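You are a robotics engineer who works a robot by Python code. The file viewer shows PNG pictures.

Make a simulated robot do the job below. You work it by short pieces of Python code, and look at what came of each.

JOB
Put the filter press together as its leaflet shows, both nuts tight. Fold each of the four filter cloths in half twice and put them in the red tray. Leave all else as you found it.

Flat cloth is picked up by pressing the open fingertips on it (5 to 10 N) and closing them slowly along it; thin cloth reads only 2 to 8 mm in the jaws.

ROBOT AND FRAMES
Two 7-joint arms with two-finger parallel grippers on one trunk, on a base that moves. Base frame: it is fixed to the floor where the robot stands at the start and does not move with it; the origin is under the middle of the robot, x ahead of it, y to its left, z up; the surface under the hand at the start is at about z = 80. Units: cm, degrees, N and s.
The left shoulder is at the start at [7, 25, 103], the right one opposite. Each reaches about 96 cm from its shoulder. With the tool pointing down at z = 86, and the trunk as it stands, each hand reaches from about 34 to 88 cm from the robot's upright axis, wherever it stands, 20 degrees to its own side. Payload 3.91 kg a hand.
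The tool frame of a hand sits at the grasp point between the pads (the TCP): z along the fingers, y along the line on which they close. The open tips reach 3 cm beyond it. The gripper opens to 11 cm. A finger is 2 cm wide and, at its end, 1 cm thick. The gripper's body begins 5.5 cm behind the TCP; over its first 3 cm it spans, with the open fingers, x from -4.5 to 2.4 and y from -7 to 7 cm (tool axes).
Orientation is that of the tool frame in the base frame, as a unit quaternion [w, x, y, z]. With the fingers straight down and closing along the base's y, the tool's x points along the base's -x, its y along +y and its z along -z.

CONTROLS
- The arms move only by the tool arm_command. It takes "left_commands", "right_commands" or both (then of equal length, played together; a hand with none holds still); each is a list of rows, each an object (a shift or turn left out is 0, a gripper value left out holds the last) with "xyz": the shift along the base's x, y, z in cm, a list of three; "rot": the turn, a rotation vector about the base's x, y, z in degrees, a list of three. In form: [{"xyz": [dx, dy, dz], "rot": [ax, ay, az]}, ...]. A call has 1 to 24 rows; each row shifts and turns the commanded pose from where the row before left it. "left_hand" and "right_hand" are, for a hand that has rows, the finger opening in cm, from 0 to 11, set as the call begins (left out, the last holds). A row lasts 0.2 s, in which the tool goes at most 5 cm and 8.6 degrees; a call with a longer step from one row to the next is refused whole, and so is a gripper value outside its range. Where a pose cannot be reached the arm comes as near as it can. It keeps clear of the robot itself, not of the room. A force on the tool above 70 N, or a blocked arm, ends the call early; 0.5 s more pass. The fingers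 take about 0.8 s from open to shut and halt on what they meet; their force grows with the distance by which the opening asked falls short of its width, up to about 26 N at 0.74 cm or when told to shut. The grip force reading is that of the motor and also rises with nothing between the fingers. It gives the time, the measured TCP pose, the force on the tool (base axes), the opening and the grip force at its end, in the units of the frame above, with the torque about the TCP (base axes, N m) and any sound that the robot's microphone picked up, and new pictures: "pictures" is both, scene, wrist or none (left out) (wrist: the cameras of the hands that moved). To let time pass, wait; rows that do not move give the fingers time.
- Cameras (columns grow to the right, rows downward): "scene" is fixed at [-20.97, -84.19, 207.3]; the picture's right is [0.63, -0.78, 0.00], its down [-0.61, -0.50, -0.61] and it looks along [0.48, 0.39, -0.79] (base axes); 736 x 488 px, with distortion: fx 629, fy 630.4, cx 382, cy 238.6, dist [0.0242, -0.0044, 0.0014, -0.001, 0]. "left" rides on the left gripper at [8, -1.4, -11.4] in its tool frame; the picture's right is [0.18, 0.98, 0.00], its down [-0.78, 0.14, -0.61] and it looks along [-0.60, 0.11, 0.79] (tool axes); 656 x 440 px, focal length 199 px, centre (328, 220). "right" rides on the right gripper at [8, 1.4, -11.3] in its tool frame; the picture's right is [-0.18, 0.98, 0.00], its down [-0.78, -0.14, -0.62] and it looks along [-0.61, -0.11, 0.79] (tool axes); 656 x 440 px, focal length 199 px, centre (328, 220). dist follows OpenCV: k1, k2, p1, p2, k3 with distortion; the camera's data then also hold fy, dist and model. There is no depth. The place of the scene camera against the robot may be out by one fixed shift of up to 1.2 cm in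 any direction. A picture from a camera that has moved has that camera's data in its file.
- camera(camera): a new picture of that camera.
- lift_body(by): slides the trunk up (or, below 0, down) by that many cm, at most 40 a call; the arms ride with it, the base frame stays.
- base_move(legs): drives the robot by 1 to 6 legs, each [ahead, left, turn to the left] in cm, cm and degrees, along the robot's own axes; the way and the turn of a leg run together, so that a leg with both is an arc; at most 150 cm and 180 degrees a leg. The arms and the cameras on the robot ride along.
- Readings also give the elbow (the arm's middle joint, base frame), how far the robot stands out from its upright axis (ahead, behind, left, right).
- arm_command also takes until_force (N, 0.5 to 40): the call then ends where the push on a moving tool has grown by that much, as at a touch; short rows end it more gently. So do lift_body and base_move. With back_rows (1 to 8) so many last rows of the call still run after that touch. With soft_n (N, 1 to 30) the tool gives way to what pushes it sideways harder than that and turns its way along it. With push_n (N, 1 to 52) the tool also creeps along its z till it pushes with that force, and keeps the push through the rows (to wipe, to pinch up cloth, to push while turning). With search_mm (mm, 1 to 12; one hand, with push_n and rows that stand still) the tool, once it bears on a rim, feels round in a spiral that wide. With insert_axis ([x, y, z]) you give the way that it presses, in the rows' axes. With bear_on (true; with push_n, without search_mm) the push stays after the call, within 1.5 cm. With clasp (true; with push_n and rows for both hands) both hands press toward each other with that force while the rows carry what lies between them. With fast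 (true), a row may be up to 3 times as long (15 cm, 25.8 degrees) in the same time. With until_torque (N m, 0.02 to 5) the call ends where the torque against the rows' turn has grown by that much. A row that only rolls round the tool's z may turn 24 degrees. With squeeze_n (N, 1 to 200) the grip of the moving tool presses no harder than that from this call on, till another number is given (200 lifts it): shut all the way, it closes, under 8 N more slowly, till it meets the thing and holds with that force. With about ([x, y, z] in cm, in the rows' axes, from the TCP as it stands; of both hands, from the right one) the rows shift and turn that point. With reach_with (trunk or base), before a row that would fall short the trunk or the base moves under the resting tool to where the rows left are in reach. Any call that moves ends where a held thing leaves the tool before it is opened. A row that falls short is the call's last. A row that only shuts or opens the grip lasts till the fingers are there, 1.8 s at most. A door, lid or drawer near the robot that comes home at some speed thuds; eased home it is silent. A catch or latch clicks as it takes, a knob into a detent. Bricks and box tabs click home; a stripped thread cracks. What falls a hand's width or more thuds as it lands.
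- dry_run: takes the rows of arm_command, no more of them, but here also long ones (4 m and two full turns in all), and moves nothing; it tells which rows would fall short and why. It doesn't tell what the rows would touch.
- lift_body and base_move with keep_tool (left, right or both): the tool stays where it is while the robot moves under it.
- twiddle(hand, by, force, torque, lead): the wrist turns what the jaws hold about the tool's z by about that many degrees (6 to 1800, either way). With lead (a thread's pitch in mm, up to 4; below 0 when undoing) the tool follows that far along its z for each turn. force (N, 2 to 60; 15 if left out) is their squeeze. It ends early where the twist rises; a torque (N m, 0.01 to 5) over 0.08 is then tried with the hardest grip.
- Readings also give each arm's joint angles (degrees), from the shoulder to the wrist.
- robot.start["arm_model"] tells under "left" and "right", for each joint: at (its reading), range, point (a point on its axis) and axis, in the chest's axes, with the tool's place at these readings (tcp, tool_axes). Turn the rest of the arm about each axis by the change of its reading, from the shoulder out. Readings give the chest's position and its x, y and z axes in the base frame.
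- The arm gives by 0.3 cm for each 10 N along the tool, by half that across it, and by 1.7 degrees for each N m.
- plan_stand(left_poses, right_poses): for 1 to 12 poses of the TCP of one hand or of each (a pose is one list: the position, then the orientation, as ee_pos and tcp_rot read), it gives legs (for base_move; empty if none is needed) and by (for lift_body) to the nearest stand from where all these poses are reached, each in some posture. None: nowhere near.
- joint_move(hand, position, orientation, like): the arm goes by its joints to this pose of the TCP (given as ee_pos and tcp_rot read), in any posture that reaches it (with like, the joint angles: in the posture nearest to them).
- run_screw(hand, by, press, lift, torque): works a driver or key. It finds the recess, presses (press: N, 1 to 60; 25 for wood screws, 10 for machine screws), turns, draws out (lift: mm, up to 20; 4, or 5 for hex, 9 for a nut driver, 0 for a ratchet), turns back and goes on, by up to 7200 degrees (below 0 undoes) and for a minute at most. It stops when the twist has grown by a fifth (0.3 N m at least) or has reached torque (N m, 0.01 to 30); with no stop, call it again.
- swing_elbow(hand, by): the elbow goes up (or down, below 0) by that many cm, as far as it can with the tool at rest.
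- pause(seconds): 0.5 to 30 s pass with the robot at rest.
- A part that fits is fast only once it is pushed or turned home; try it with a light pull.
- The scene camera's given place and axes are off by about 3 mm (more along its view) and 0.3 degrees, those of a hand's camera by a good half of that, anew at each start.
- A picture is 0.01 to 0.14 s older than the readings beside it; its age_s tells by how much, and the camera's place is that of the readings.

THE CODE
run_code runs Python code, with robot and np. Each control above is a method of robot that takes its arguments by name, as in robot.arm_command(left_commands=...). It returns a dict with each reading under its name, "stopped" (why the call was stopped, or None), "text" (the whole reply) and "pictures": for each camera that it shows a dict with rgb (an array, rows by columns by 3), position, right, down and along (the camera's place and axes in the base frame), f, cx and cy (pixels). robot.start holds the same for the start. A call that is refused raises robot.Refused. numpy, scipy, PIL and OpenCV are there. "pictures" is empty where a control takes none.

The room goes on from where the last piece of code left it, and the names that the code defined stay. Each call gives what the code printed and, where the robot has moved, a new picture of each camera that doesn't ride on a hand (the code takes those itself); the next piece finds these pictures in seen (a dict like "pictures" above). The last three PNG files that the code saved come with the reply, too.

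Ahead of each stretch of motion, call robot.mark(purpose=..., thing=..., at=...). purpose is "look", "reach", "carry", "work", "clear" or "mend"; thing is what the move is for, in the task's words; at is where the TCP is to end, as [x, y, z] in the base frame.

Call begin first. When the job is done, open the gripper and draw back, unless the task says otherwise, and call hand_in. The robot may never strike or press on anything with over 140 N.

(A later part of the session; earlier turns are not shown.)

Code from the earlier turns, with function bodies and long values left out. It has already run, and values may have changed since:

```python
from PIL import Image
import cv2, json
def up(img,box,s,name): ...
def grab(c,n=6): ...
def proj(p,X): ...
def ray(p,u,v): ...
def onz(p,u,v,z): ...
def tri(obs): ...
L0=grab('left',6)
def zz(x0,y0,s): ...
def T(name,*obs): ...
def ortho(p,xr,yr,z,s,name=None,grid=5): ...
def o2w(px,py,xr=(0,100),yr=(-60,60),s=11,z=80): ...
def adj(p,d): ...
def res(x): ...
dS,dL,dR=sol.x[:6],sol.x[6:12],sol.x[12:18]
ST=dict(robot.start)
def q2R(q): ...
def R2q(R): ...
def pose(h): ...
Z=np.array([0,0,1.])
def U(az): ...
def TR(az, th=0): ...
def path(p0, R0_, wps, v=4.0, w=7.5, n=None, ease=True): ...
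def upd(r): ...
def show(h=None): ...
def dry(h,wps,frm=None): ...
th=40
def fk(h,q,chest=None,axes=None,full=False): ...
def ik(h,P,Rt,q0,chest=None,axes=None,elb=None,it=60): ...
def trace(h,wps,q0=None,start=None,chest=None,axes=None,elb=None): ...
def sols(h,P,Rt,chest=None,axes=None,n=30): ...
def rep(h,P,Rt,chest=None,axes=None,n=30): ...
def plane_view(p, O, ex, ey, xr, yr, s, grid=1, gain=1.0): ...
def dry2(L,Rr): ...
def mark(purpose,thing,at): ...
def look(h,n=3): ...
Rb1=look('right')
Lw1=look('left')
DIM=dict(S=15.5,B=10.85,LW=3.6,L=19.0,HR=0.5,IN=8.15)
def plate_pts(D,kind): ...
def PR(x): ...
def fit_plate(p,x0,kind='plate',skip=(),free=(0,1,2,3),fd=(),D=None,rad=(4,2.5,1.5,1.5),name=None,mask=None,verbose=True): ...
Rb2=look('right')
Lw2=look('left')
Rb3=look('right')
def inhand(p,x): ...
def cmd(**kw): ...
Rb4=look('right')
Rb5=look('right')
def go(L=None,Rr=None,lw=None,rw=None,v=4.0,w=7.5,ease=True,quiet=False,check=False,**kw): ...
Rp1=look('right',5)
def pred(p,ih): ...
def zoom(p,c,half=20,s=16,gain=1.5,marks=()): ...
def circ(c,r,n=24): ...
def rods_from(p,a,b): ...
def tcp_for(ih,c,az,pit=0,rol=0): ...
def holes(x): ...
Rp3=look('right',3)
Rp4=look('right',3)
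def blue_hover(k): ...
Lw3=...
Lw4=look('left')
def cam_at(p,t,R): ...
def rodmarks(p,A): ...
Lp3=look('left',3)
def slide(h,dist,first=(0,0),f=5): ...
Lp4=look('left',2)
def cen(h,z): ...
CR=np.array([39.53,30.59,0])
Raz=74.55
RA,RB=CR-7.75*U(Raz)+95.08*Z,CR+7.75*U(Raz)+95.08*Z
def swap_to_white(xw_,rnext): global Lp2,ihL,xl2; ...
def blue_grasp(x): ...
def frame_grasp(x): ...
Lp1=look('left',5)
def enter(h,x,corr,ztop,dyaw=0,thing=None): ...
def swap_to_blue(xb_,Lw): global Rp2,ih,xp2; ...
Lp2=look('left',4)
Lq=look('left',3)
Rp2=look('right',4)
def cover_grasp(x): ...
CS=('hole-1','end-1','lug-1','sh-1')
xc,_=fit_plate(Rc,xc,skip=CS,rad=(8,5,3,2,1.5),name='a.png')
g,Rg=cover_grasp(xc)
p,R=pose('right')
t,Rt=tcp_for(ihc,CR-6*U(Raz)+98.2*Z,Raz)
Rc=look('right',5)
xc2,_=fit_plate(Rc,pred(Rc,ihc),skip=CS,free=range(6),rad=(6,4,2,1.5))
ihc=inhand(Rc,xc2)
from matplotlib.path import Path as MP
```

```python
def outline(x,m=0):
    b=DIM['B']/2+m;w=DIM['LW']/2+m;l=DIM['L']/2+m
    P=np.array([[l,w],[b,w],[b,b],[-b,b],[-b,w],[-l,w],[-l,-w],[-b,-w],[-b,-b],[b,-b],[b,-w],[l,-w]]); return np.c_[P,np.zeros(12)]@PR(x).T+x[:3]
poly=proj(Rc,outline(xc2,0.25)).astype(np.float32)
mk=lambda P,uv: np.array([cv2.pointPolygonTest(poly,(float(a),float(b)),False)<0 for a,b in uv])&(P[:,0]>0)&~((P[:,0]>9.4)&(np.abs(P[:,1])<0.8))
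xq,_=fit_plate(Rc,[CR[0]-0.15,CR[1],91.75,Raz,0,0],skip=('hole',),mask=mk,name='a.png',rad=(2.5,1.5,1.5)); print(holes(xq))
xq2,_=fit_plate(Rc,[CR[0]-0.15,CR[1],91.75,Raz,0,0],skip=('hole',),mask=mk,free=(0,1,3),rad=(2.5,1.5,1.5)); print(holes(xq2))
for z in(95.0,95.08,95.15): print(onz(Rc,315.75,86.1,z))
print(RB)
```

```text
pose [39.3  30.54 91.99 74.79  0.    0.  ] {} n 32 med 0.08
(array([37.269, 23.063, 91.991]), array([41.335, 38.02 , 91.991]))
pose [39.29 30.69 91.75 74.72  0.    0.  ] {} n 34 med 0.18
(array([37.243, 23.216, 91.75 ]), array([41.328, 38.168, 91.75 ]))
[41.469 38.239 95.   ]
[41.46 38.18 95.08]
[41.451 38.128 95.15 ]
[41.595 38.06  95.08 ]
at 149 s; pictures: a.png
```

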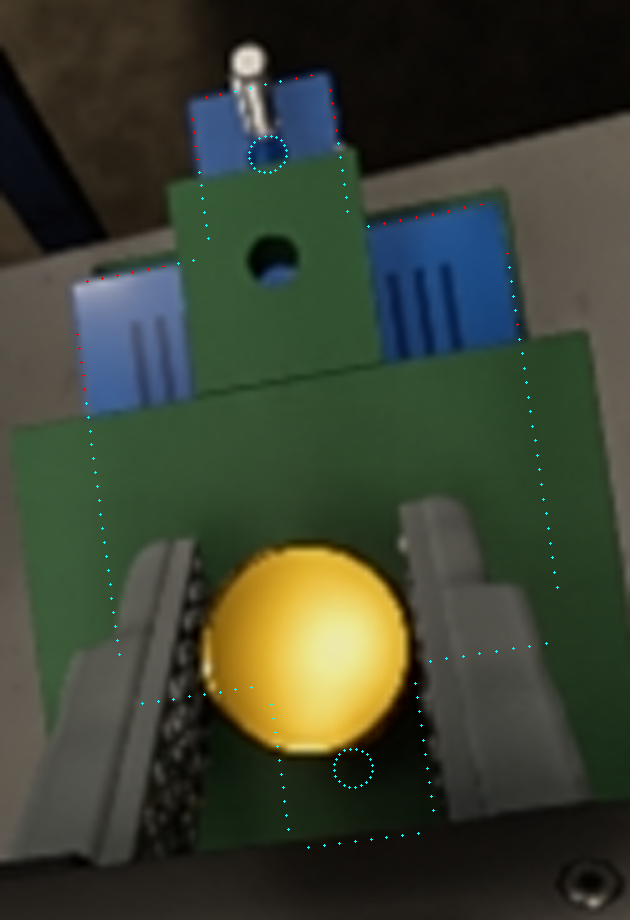

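```python
CC=np.array([39.35,30.59,0]); Caz=74.5; CA,CB=CC-7.75*U(Caz)+95.25*Z,CC+7.75*U(Caz)+95.25*Z
t,Rt=tcp_for(ihc,CC+97.0*Z,Caz,-0.2,0.3); mark('carry','cover',t); p,R=pose('right')
go(Rr=[(t+0.6*Z+(p-t)*[0.25,0.25,0],None),(t,Rt)],v=2.2)
Rc=look('right',5); xc3,_=fit_plate(Rc,pred(Rc,ihc),skip=CS,free=range(6)); hA,hB=holes(xc3); print(hA-CA,hB-CB)
S4=adj(grab('scene',6),dS)
Image.fromarray(np.hstack([zoom(Rc,proj(Rc,hB),12,26,gain=1.3,marks=[proj(Rc,circ(cen(hB,95.25),0.32)),proj(Rc,circ(hB-1.35*Z,0.48))]),zoom(S4,(184,145),39,8)])).save('a.png')
up(Rc['rgb'],(200,0,460,260),4,'b.png')
```

```text
right pos [39.13, 30.07, 101.07] F [0.0, 0.0, -6.4] M [-0.03, 0.03, 0.0] w 3.14 26.1 j [92.1, -8.4, -90.0, 102.0, -114.8, 58.3, 43.8] elb [46.29, -17.18, 116.3]
t 150.0 stopped None chest [0.55, 0.17, 114.86]
pose [39.26 30.65 96.99 73.98  0.01 -0.26] {} n 99 med 0.1
[-0.156  0.08   1.74 ] [-0.022  0.042  1.739]
at 150 s; pictures: scene, a.png, b.png
```

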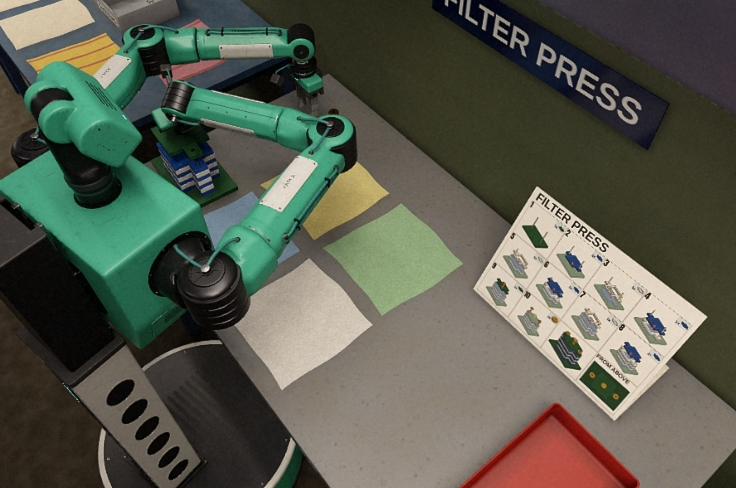

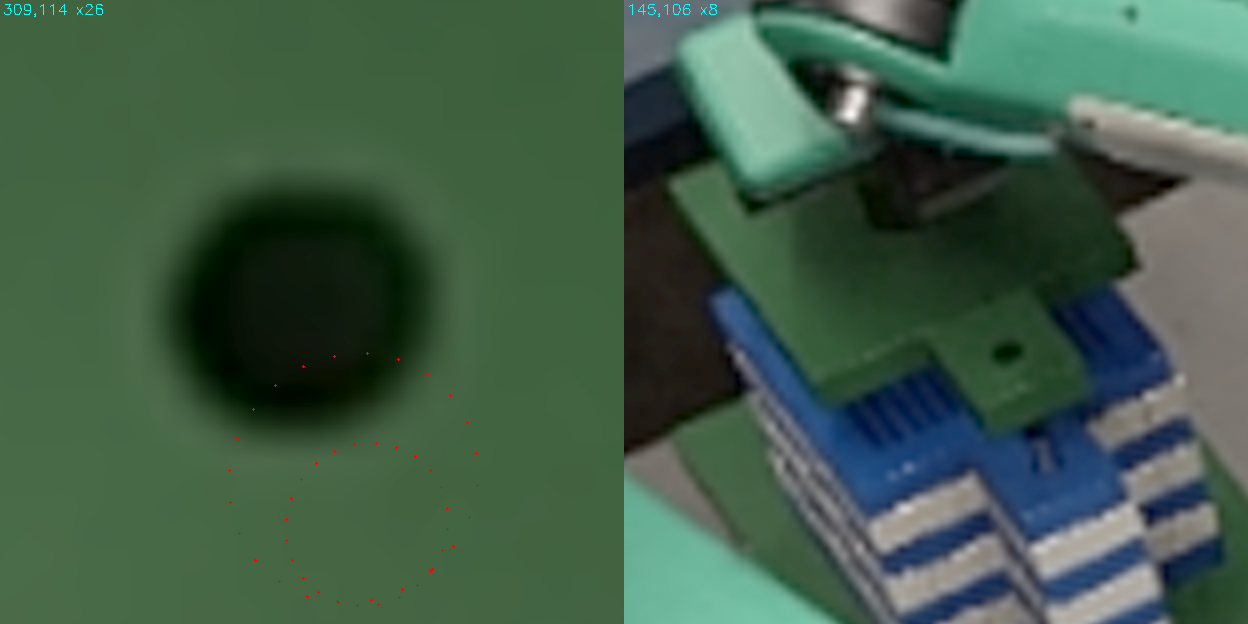

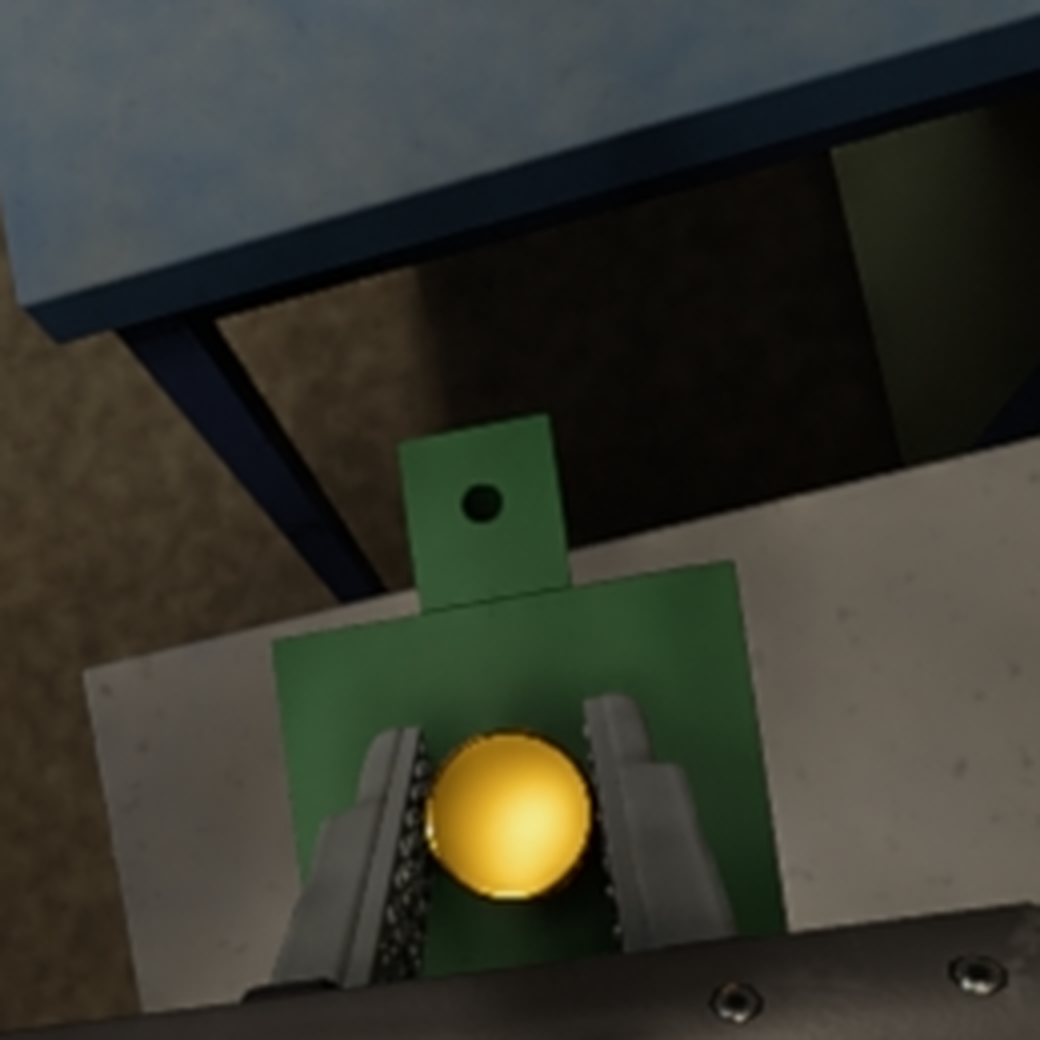

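```python
print(pred(Rc,ihc))
x4,_=fit_plate(Rc,pred(Rc,ihc)*[1,1,1,1,0,0],skip=CS,name='b.png'); print(holes(x4)[0]-CA,holes(x4)[1]-CB)
S4=adj(grab('scene',12),dS)
# near lugs in the scene camera: cover against the top plate
mkc=lambda P,uv:(P[:,0]<-5.3)|((P[:,0]<2)&(np.abs(P[:,1])>5))
xs1,_=fit_plate(S4,[39.6,30.3,97.1,74.8,0,0],mask=mkc,free=(0,1,3),rad=(2,1.2,1,1),name='a.png')
xs0,_=fit_plate(adj(seen['scene'],dS),[39.6,30.3,97.1,74.8,0,0],mask=mkc,free=(0,1,3),rad=(2,1.2,1,1))
mkb=lambda P,uv:(P[:,0]<-7.9)|((P[:,0]<-5.3)&(P[:,1]>1.7))|((P[:,0]<2)&((P[:,1])>5))|((P[:,0]<-5.3)&(P[:,1]<-3.5))
xs2,_=fit_plate(S4,[39.6,30.3,91.87,74.8,0,0],mask=mkb,skip=('hole',),free=(0,1,3),rad=(2,1.2,1,1),name='c.png')
```

```text
[39.289 30.628 96.953 74.078  0.037  0.613]
pose [39.27 30.65 96.98 74.05  0.    0.  ] {} n 100 med 0.11
[-0.139  0.078  1.734] [-0.022  0.045  1.734]
pose [39.84 30.02 97.1  75.01  0.    0.  ] {} n 81 med 0.1
pose [39.85 30.02 97.1  74.98  0.    0.  ] {} n 79 med 0.16
numpy/_core/fromnumeric.py:3860: RuntimeWarning: Mean of empty slice.
  return _methods._mean(a, axis=axis, dtype=dtype,
numpy/_core/_methods.py:144: RuntimeWarning: invalid value encountered in scalar divide
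  ret = ret.dtype.type(ret / rcount)
pose [ 598.85 2061.12   91.87   80.37    0.      0.  ] {} n 0 med nan
code13:44: RuntimeWarning: divide by zero encountered in scalar divide
  P=plate_pts(D,kind)[0]; uv=proj(p,P@PR(x).T+x[:3]); a=np.clip(uv.min(0)-15,0,[W,H]).astype(int); b=np.clip(uv.max(0)+15,0,[W,H]).astype(int); k=min(1100/(b[1]-a[1]),1300/(b[0]-a[0]),8); k=int(k)
Traceback (most recent call last):
  File "code58", line 10, in <module>
    xs2,_=fit_plate(S4,[39.6,30.3,91.87,74.8,0,0],mask=mkb,skip=('hole',),free=(0,1,3),rad=(2,1.2,1,1),name='c.png')
          ~~~~~~~~~^^^^^^^^^^^^^^^^^^^^^^^^^^^^^^^^^^^^^^^^^^^^^^^^^^^^^^^^^^^^^^^^^^^^^^^^^^^^^^^^^^^^^^^^^^^^^^^^^
  File "code13", line 45, in fit_plate
    im=cv2.resize(p['rgb'][a[1]:b[1],a[0]:b[0]],None,fx=k,fy=k,interpolation=cv2.INTER_CUBIC)
cv2.error: OpenCV(4.12.0) /io/opencv/modules/imgproc/src/resize.cpp:4208: error: (-215:Assertion failed) !ssize.empty() in function 'resize'
at 150 s; pictures: b.png, a.png
```

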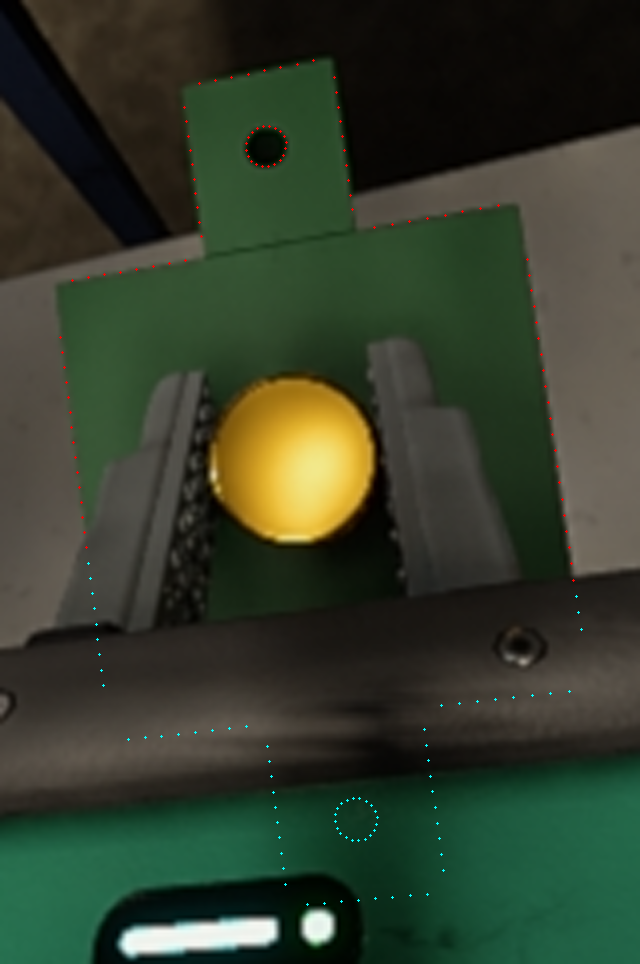

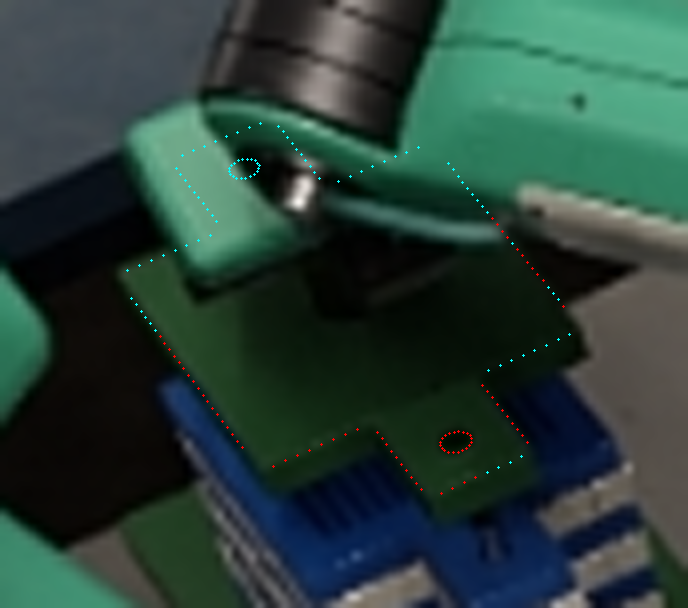

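```python
ihc=inhand(Rc,x4); p,R=pose('right'); mark('carry','cover',p-3.8*Z)
cmd(right_commands=[{'xyz':[0.085,-0.06,-0.15],'rot':[0,0,0.45]}]); 
Rc=look('right',2); print(pred(Rc,ihc))
r=cmd(right_commands=[{'xyz':[0,0,-0.15]}]*6,until_force=4); show('right')
Rc=look('right',4); x5,_=fit_plate(Rc,pred(Rc,ihc),skip=CS,free=range(6),rad=(5,3,2,1.5)); print(pred(Rc,ihc)); hA,hB=holes(x5)
Image.fromarray(zoom(Rc,proj(Rc,hB),12,26,gain=1.3,marks=[proj(Rc,circ(cen(hB,95.25),0.32)),proj(Rc,circ(hB-1.35*Z,0.48))])).save('a.png')
```

```text
[39.307 30.556 96.843 74.516  0.116  0.076]
right pos [39.21, 29.98, 100.07] F [0.2, 1.3, -6.1] M [0.0, 0.01, 0.0] w 3.14 25.9 j [91.2, -8.2, -91.2, 102.0, -115.6, 57.2, 43.4] elb [46.31, -17.31, 115.89]
t 152.5 stopped None chest [0.56, 0.2, 115.1]
pose [39.36 30.51 95.93 74.58 -0.8   0.53] {} n 89 med 0.13
[39.34  30.568 95.985 74.589 -0.066  0.073]
at 153 s; pictures: scene, a.png
```

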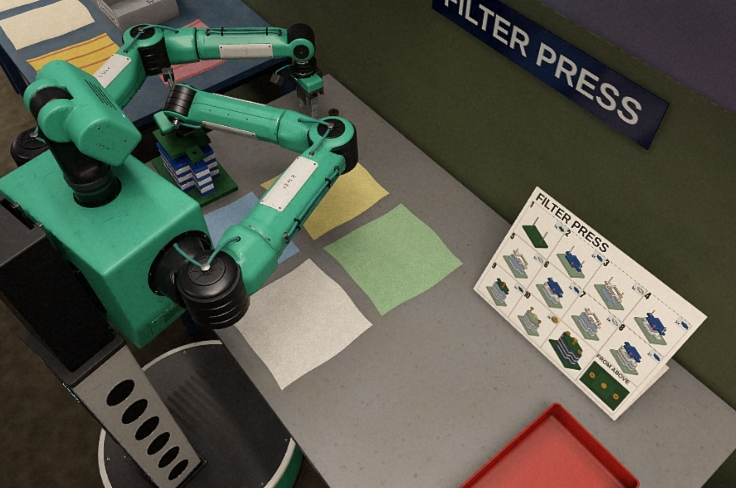

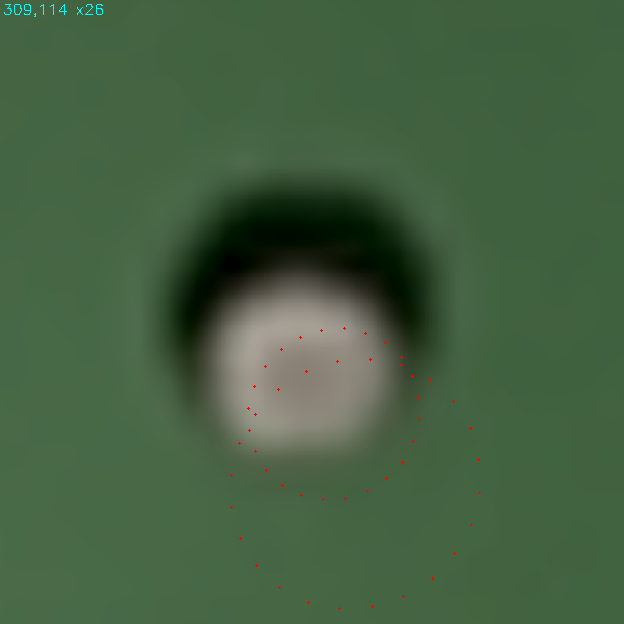

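```python
cmd(right_commands=[{'xyz':[-0.01,0.11,-0.2],'rot':[0,0,0.2]}]+[{'xyz':[0,0,-0.25]}]*12,until_force=4); show('right')
Rc=look('right',4); x5,_=fit_plate(Rc,pred(Rc,ihc),skip=CS+('hole',),free=range(6),rad=(5,3,2,1.5)); print(pred(Rc,ihc))
up(Rc['rgb'],(200,0,460,260),4,'b.png')
```

```text
["stopped in row 13 (right hand): the force on the tool changed by as much as was asked; the commanded pose now lies on the row's line, as far along as the tool got"]
right pos [39.19, 30.1, 97.45] F [-0.2, 0.2, -6.2] M [-0.04, 0.01, -0.01] w 3.14 26.5 j [88.9, -8.4, -93.3, 101.6, -118.5, 56.0, 43.7] elb [46.3, -17.21, 114.2]
t 155.6 stopped stopped in row 13 (right hand): the force on the tool changed by as much as was asked; the commanded pose now lies on the row's line, as far along as the tool got chest [0.55, 0.19, 115.09]
pose [39.31 30.62 93.33 74.84 -0.46  0.11] {} n 75 med 0.1
[39.322 30.675 93.363 74.818  0.102 -0.033]
at 156 s; pictures: scene, b.png
```

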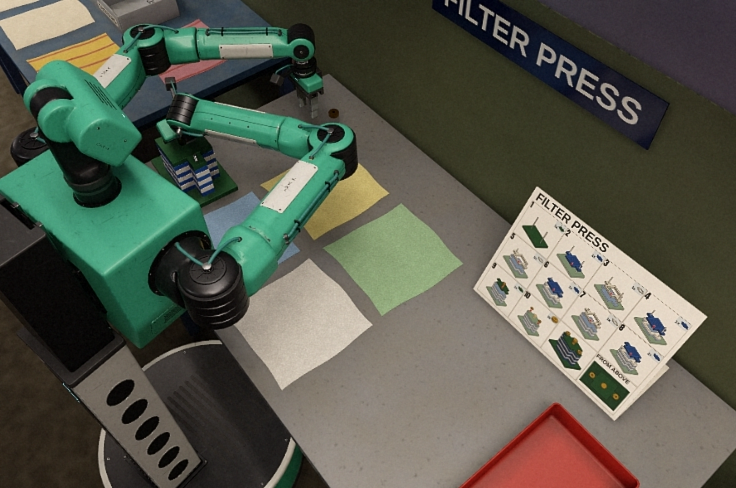

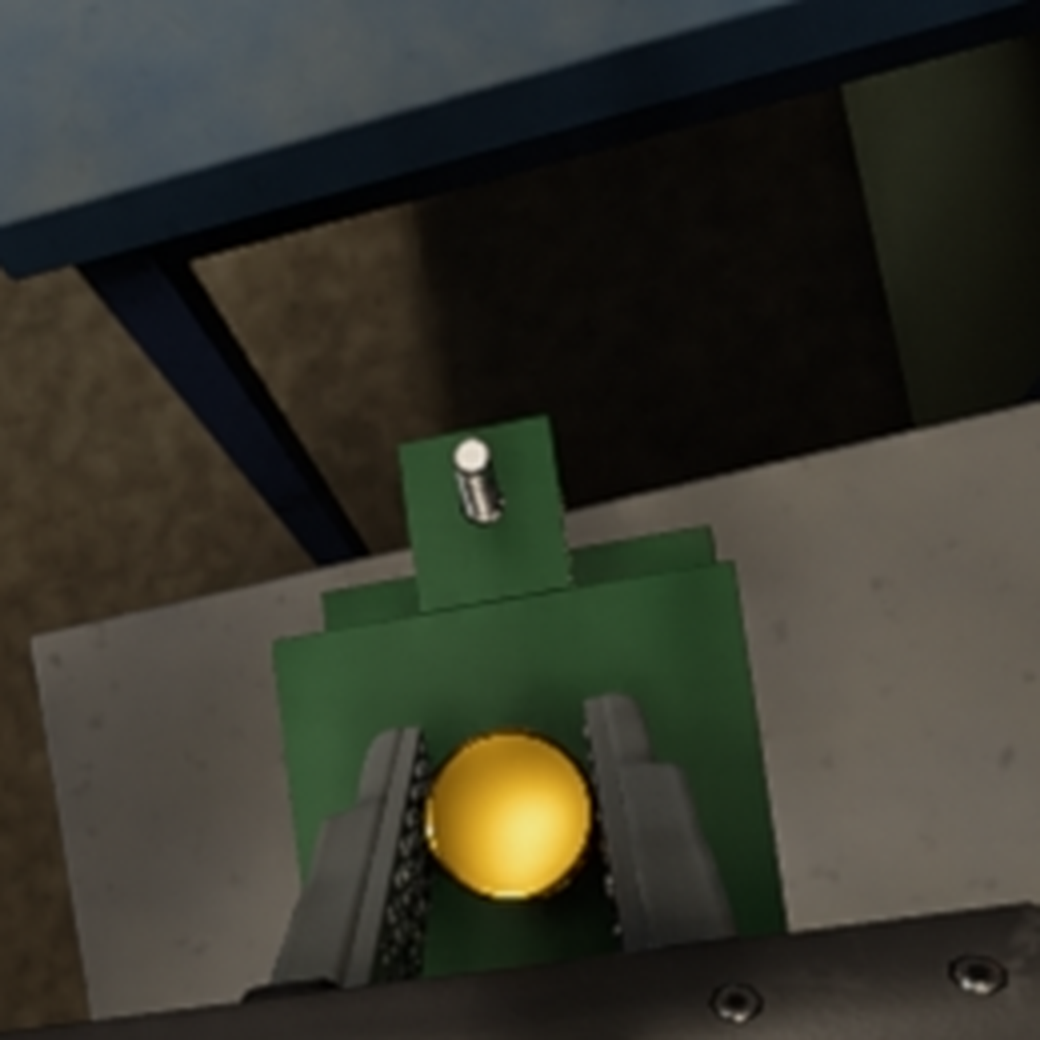

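```python
p,R=pose('right'); mark('clear','cover',[50,-24,100])
cmd(right_commands=[{},{}],right_hand=6.0)
go(Rr=[(p-4*R[:,2]+Z,None),(p-9*R[:,2]+[1,-3,0],None),([45,-2,103],TR(110,20)),([50,-24,100],TR(170,0))],v=4.2,check=True)
S5=adj(grab('scene',6),dS); Image.fromarray(zoom(S5,(188,160),55,9,gain=1.3)).save('a.png')
Ln=look('left',4)
Image.fromarray(np.hstack([zoom(Ln,(345,225),20,16,gain=2),zoom(Lq,(611,216),25,13,gain=2)[:640,:640]])).save('b.png')
print(robot.plan_stand(left_poses=[[83.8,18.2,83.8]+R2q(TR(165)),[80,10.4,83.8]+R2q(TR(165)),[83.8,18.2,92]+R2q(TR(165)),[38.3,22.7,96.5]+R2q(TR(100)),[38.3,22.7,102]+R2q(TR(100)),[42.1,37.7,97]+R2q(TR(100))]))
```

```text
right pos [49.99, -23.97, 100.05] F [-0.1, 0.1, 0.0] M [-0.01, -0.01, 0.0] w 6.02 0.1 j [93.4, 54.4, -87.1, 118.5, -85.4, 94.0, -106.0] elb [31.9, -56.41, 116.59]
t 161.1 stopped None chest [0.5, -0.06, 114.96]
{'stopped': None, 'text': 'legs: [[7.5, -22.5, 0.0], [0.0, 0.0, -30.0]]\nby: 0.0', 'legs': [[7.5, -22.5, 0.0], [0.0, 0.0, -30.0]], 'by': 0.0, 'pictures': {}}
at 161 s; pictures: scene, a.png, b.png
```

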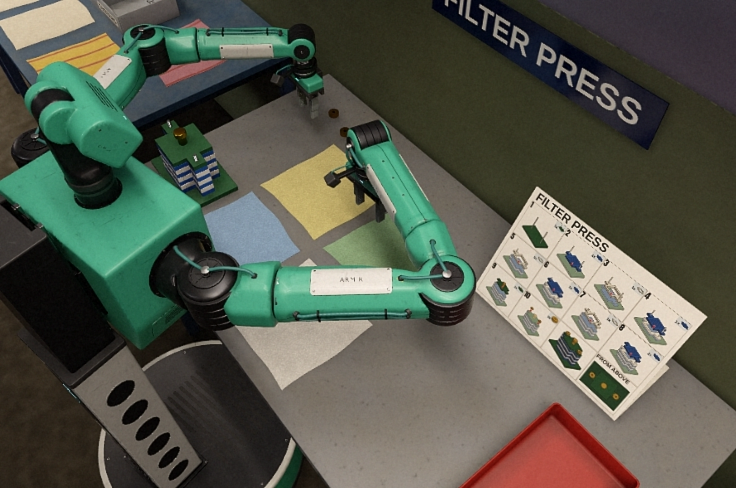

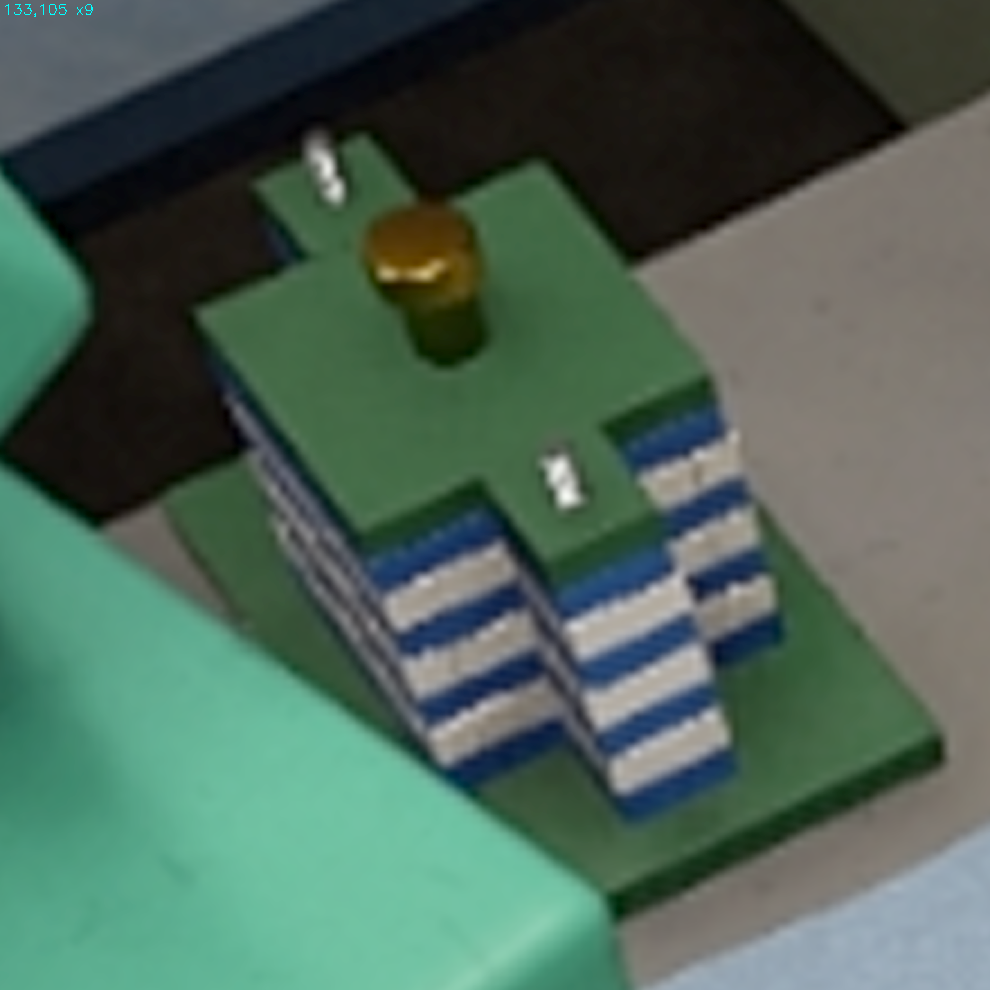

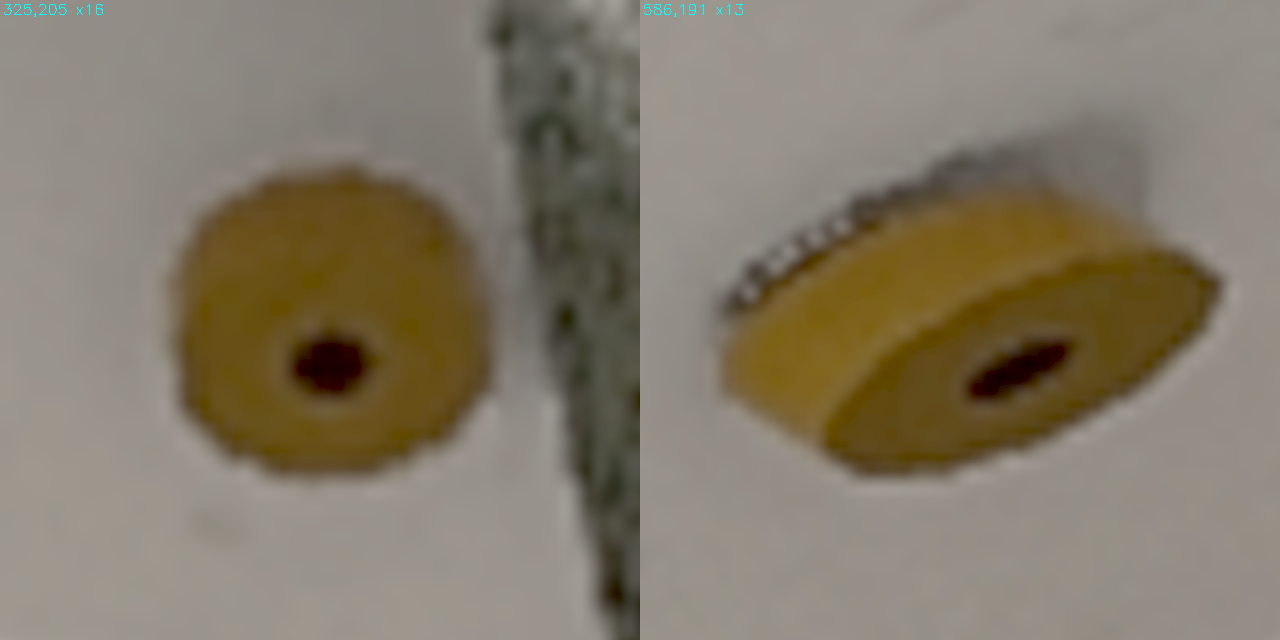

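```python
N2=T('nut far',(Ln,(345.6,227.8)),(Lq,(615.1,219.3)))
N1=onz(Lq,1098/2,517/2,N2[2]); print(N1)
c=N2; d=Lq['position']-c; d[2]=0; d/=np.linalg.norm(d); e=np.cross(Z,d)
Image.fromarray(plane_view(Lq,c,e,-Z,(-3,3),(-2,4),100,0.5,1.8)).save('b.png'); print(Lq['position']-c)
ch=np.array(ST['chest position'])
for dx,dy,dz in[(0,0,0),(3,0,0),(5,0,0),(4,0,-6),(6,-6,0),(7,-10,0)]:
    out=[]
    for P_ in([N2[0],N2[1],83.8],[N2[0],N2[1],90],[N1[0],N1[1],83.8],[38.3,22.7,96.5],[38.3,22.7,101],[42.1,37.7,97]):
        o=sols('left',P_,TR(150),ch+[dx,dy,dz],n=8); out.append(round(o[0][0][3]) if o else None)
    print(dx,dy,dz,out)
for P_ in([N2[0],N2[1],83.8],[N1[0],N1[1],83.8]): print(dry('left',[(np.array(P_)+6*Z,TR(165)),(P_,None)])['text'])
```

```text
nut far [83.61 17.58 81.85] [array([-0.5, -0.7]), array([ 1.7, -0.2])]
[79.398  9.712 81.854]
[-38.086  19.56   21.676]
0 0 0 [None, 11, 34, 138, 138, 128]
3 0 0 [34, 38, 48, 143, 143, 133]
5 0 0 [44, 48, 55, None, None, 136]
4 0 -6 [43, None, 55, 144, 141, 134]
6 -6 0 [50, 53, 62, None, None, 133]
7 -10 0 [54, 56, 67, None, None, 130]
left hand would fall short: row 2 (row 2: the arm is stretched; short by 4.0 cm and 0.0 degrees; the last pose is in reach with the trunk moved by -5.0 cm; with reach_with the robot looks for a place from which the rows are in reach)
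every row is in reach
at 161 s; pictures: scene, b.png
```

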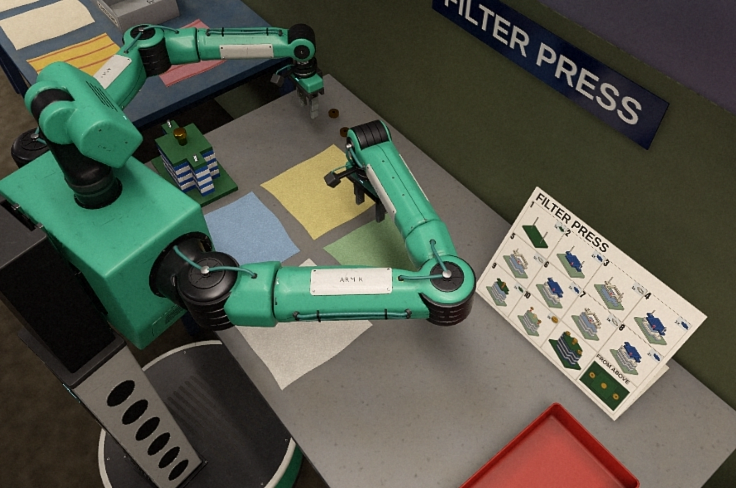

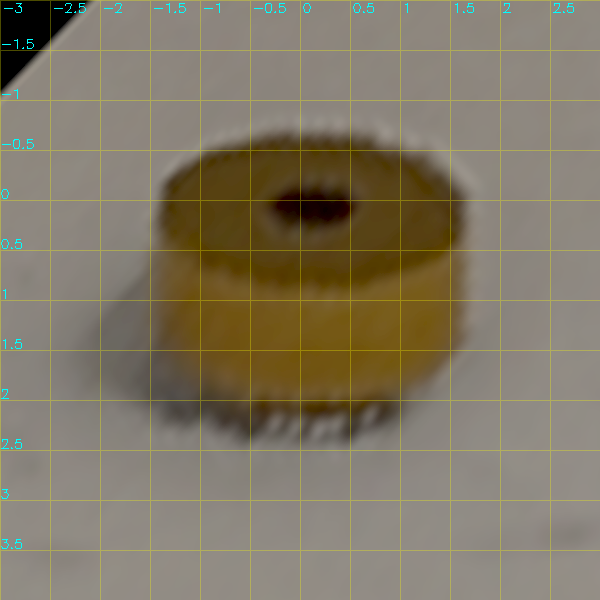

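```python
mark('reach','nut',[79.3,9.7,88])
go(L=[([79.3,9.7,88],TR(165))],v=3.5,check=True)
Ln=look('left',4)
Image.fromarray(zoom(Ln,proj(Ln,[79.3,9.7,81.5]),40,12,gain=1.8)).save('a.png')
```

```text
left pos [79.28, 9.68, 87.96] F [0.3, 0.0, -0.2] M [0.01, 0.04, 0.0] w 5.02 0.0 j [84.4, 7.1, -91.5, 39.6, 88.2, -84.0, 17.7] elb [46.7, 28.0, 111.1]
t 162.6 stopped None chest [0.51, -0.1, 114.96]
at 163 s; pictures: scene, a.png
```

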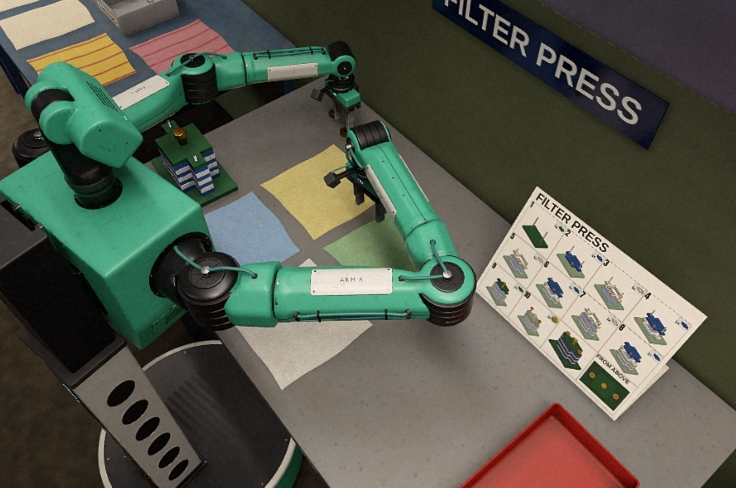

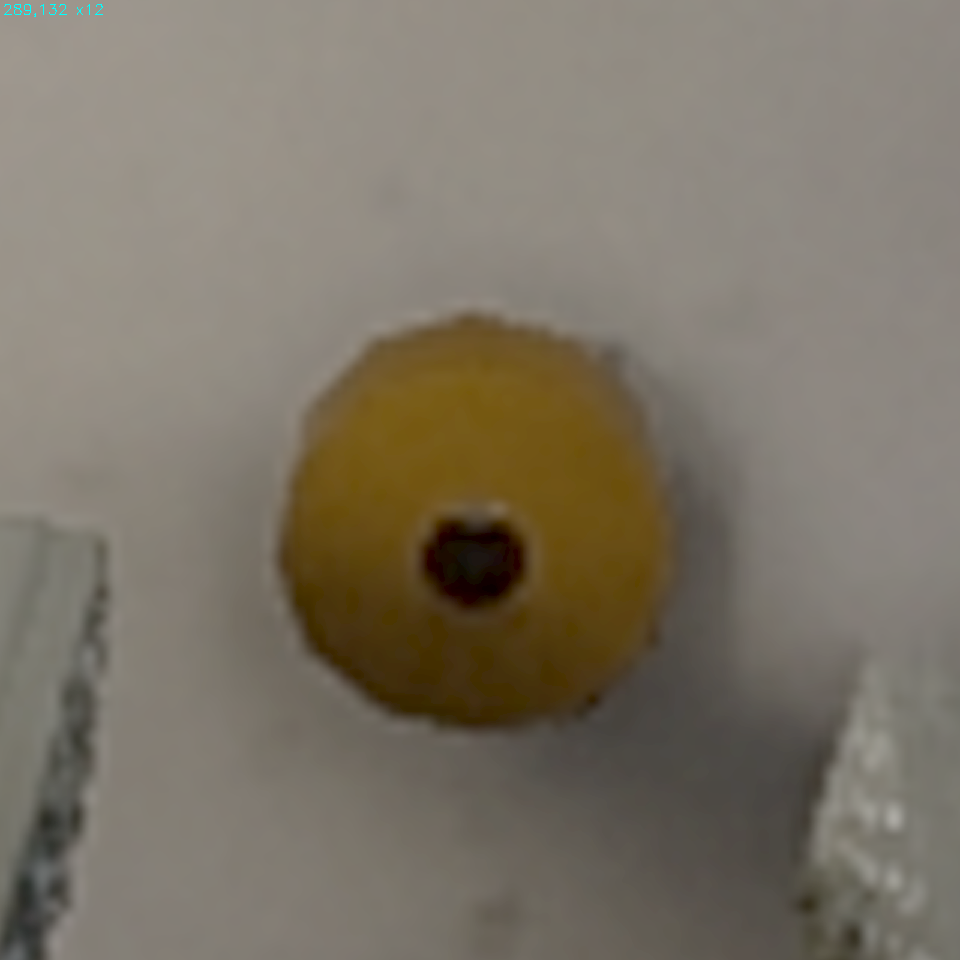

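```python
oN=[(Ln,328.5,178.5)]
n=onz(Ln,328.5,178.5,81.95); print(n)
g=np.array([n[0],n[1],83.95]); mark('reach','nut',g)
go(L=[(g,None)],v=2.2)
Ln2=look('left',4)
Image.fromarray(zoom(Ln2,(328,180),40,12,gain=1.8)).save('a.png')
```

```text
[79.734  9.57  81.95 ]
left pos [79.75, 9.57, 84.05] F [0.2, -0.1, -0.1] M [0.0, 0.04, 0.0] w 5.02 0.1 j [81.3, 4.6, -91.3, 34.1, 86.8, -81.4, 15.0] elb [46.58, 26.21, 108.9]
t 164.2 stopped None chest [0.52, -0.13, 114.97]
at 164 s; pictures: scene, a.png
```

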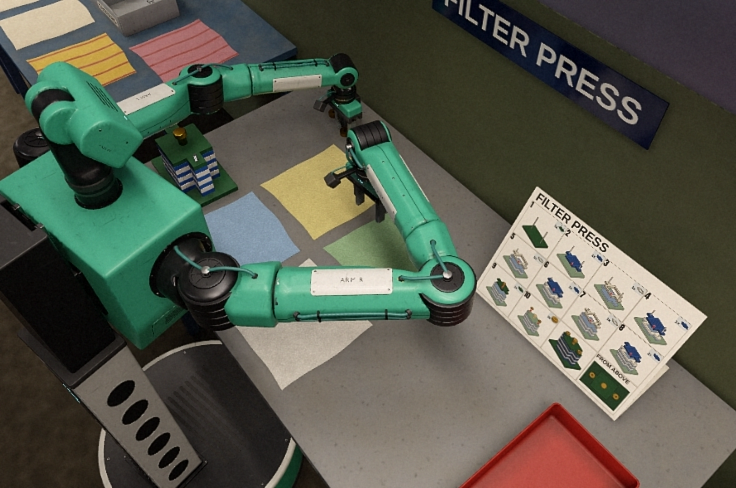

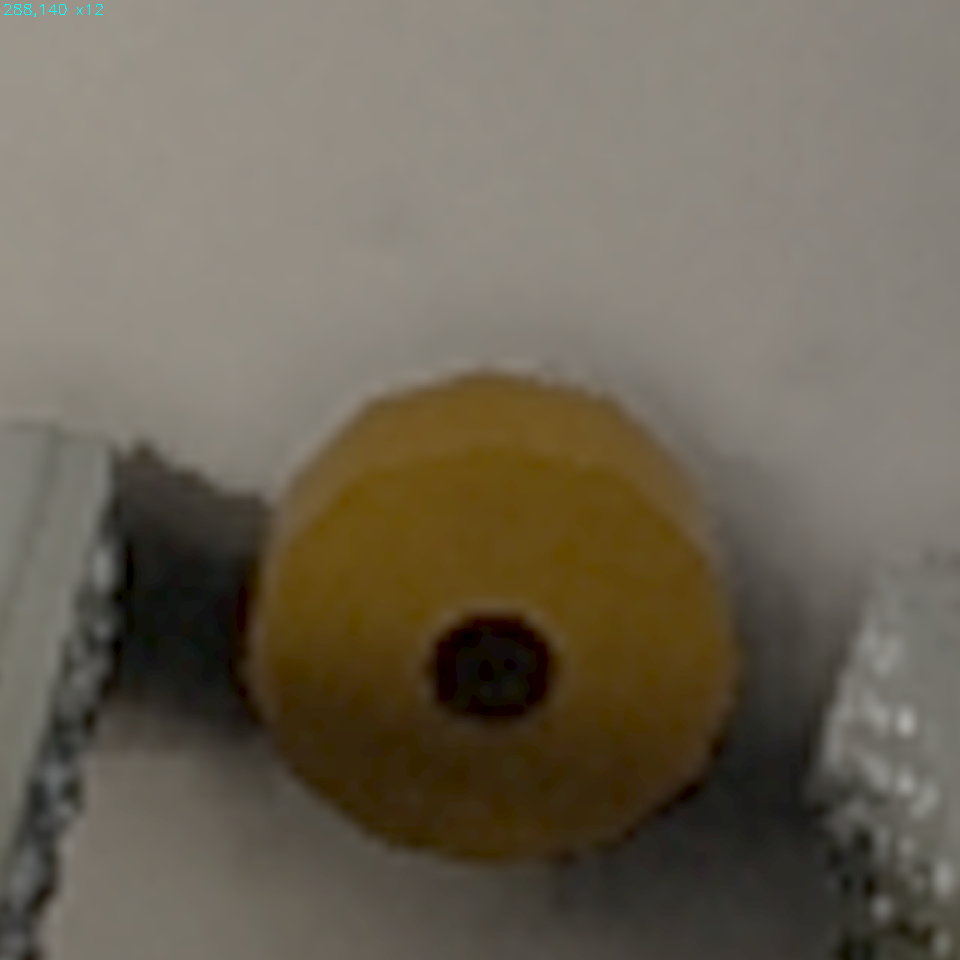

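```python
n=T('nut',(Ln,(328.5,178.5)),(Ln2,(329.0,195.6)))
for z in(81.8,81.95,82.1):
    X=onz(Ln2,329.0,195.6,z); print(z,X,Ln2['R'].T@(X-Ln2['tcp']),'dia',40.8/198.6*((X-Ln2['position'])@Ln2['along']), 32.7/198.6*((onz(Ln,328.5,178.5,z)-Ln['position'])@Ln['along']))
# fixed camera-in-tool calibration (mean of readings)
def calib(ps):
    return dict(position=np.mean([p['R'].T@(p['position']-p['tcp']) for p in ps],0),**{a:np.mean([p['R'].T@p[a] for p in ps],0) for a in('right','down','along')},f=198.6,cx=328.,cy=220.)
KL=calib([Lw1,Lw2,Lw3,Lw4,Lp1,Lp2,Lp3,Lp4,Lq,Ln,Ln2]); KR=calib([Rb1,Rb2,Rb3,Rb4,Rb5,Rp1,Rp2,Rp3,Rp4,Rc]); print(KL,KR)
ims=[]
for pp,wd in((L0,11.01),(Ln2,5.02)):
    q=dict(KL,rgb=pp['rgb'])
    for sg in(-1,1): ims.append(plane_view(q,np.array([0,sg*wd/2,0]),np.array([1.,0,0]),Z,(-2.5,2.5),(-3,4),70,0.5,1.8))
Image.fromarray(np.hstack(ims)).save('a.png')
```

```text
nut [79.63  9.57 82.17] [array([-0.1, -0. ]), array([ 0.1, -0. ])]
81.8 [79.848  9.552 81.8  ] [-0.098  0.012  2.25 ] dia 3.2419635163436453 3.1488781913037465
81.95 [79.758  9.558 81.95 ] [-0.01  -0.005  2.1  ] dia 3.2063114248882534 3.121964702489184
82.1 [79.668  9.565 82.1  ] [ 0.078 -0.022  1.95 ] dia 3.1706593334328614 3.0950512136746235
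{'position': array([  7.905,  -1.473, -11.386]), 'right': array([0.178, 0.984, 0.   ]), 'down': array([-0.776,  0.141, -0.615]), 'along': array([-0.605,  0.109,  0.789]), 'f': 198.6, 'cx': 328.0, 'cy': 220.0} {'position': array([  8.017,   1.507, -11.379]), 'right': array([-0.179,  0.984,  0.001]), 'down': array([-0.776, -0.14 , -0.615]), 'along': array([-0.605, -0.111,  0.788]), 'f': 198.6, 'cx': 328.0, 'cy': 220.0}
at 164 s; pictures: a.png
```

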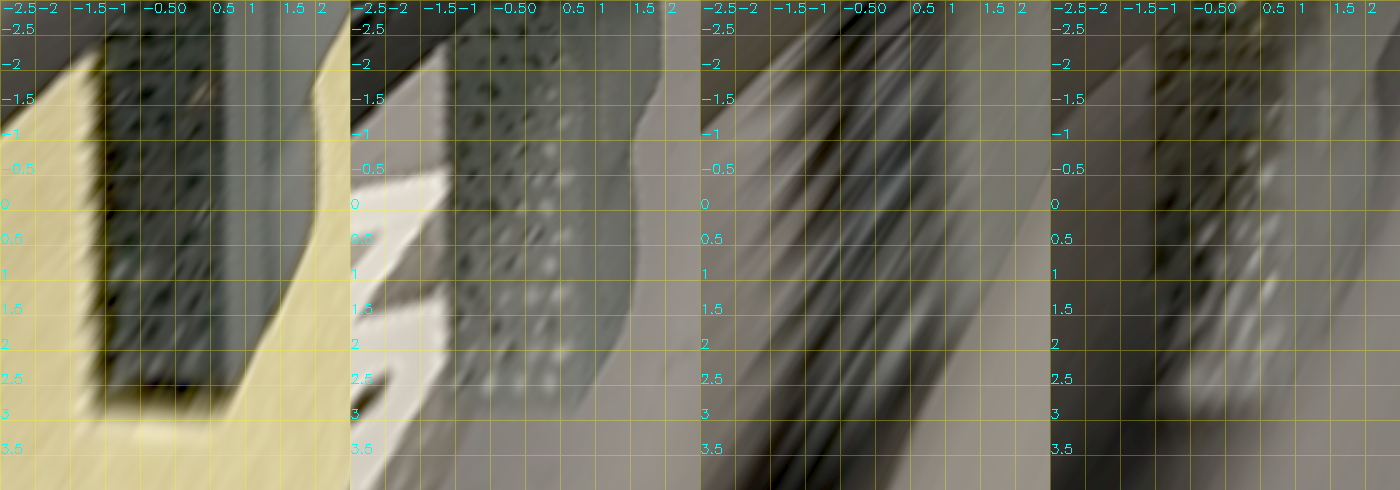

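```python
p,R=pose('left'); d=0.3*R[:,0]-0.08*R[:,1]; d[2]=0
cmd(left_commands=[{'xyz':[float(a) for a in d]}]); cmd(left_commands=[{},{},{}],left_hand=0); show('left')
p,R=pose('left'); t=np.array([38.3,22.7,102.6]); mark('carry','nut',t)
go(L=[(p+4*Z-[0.5,0,0],None),([66,15,100],TR(150)),([48,20.5,103.5],TR(130)),(t,TR(120))],v=4,check=True)
Ln3=look('left',5); up(Ln3['rgb'],(0,0,656,440),2,'b.png')
Image.fromarray(zoom(Ln3,(328,170),50,10,gain=1.5)).save('a.png')
```

```text
left pos [79.41, 9.55, 84.05] F [0.2, 0.1, -0.1] M [0.0, 0.01, 0.0] w 3.04 25.5 j [81.6, 5.2, -92.9, 35.6, 88.0, -81.0, 15.8] elb [46.6, 26.6, 109.19]
t 165.7 stopped None chest [0.55, -0.11, 115.17]
left pos [38.29, 22.76, 102.59] F [0.1, -0.2, -0.7] M [0.02, 0.03, 0.01] w 3.04 26.2 j [97.3, 59.8, -84.7, 137.6, 101.0, -94.6, 18.8] elb [28.61, 58.59, 118.09]
t 169.6 stopped None chest [0.39, 0.03, 115.13]
at 170 s; pictures: scene, b.png, a.png
```

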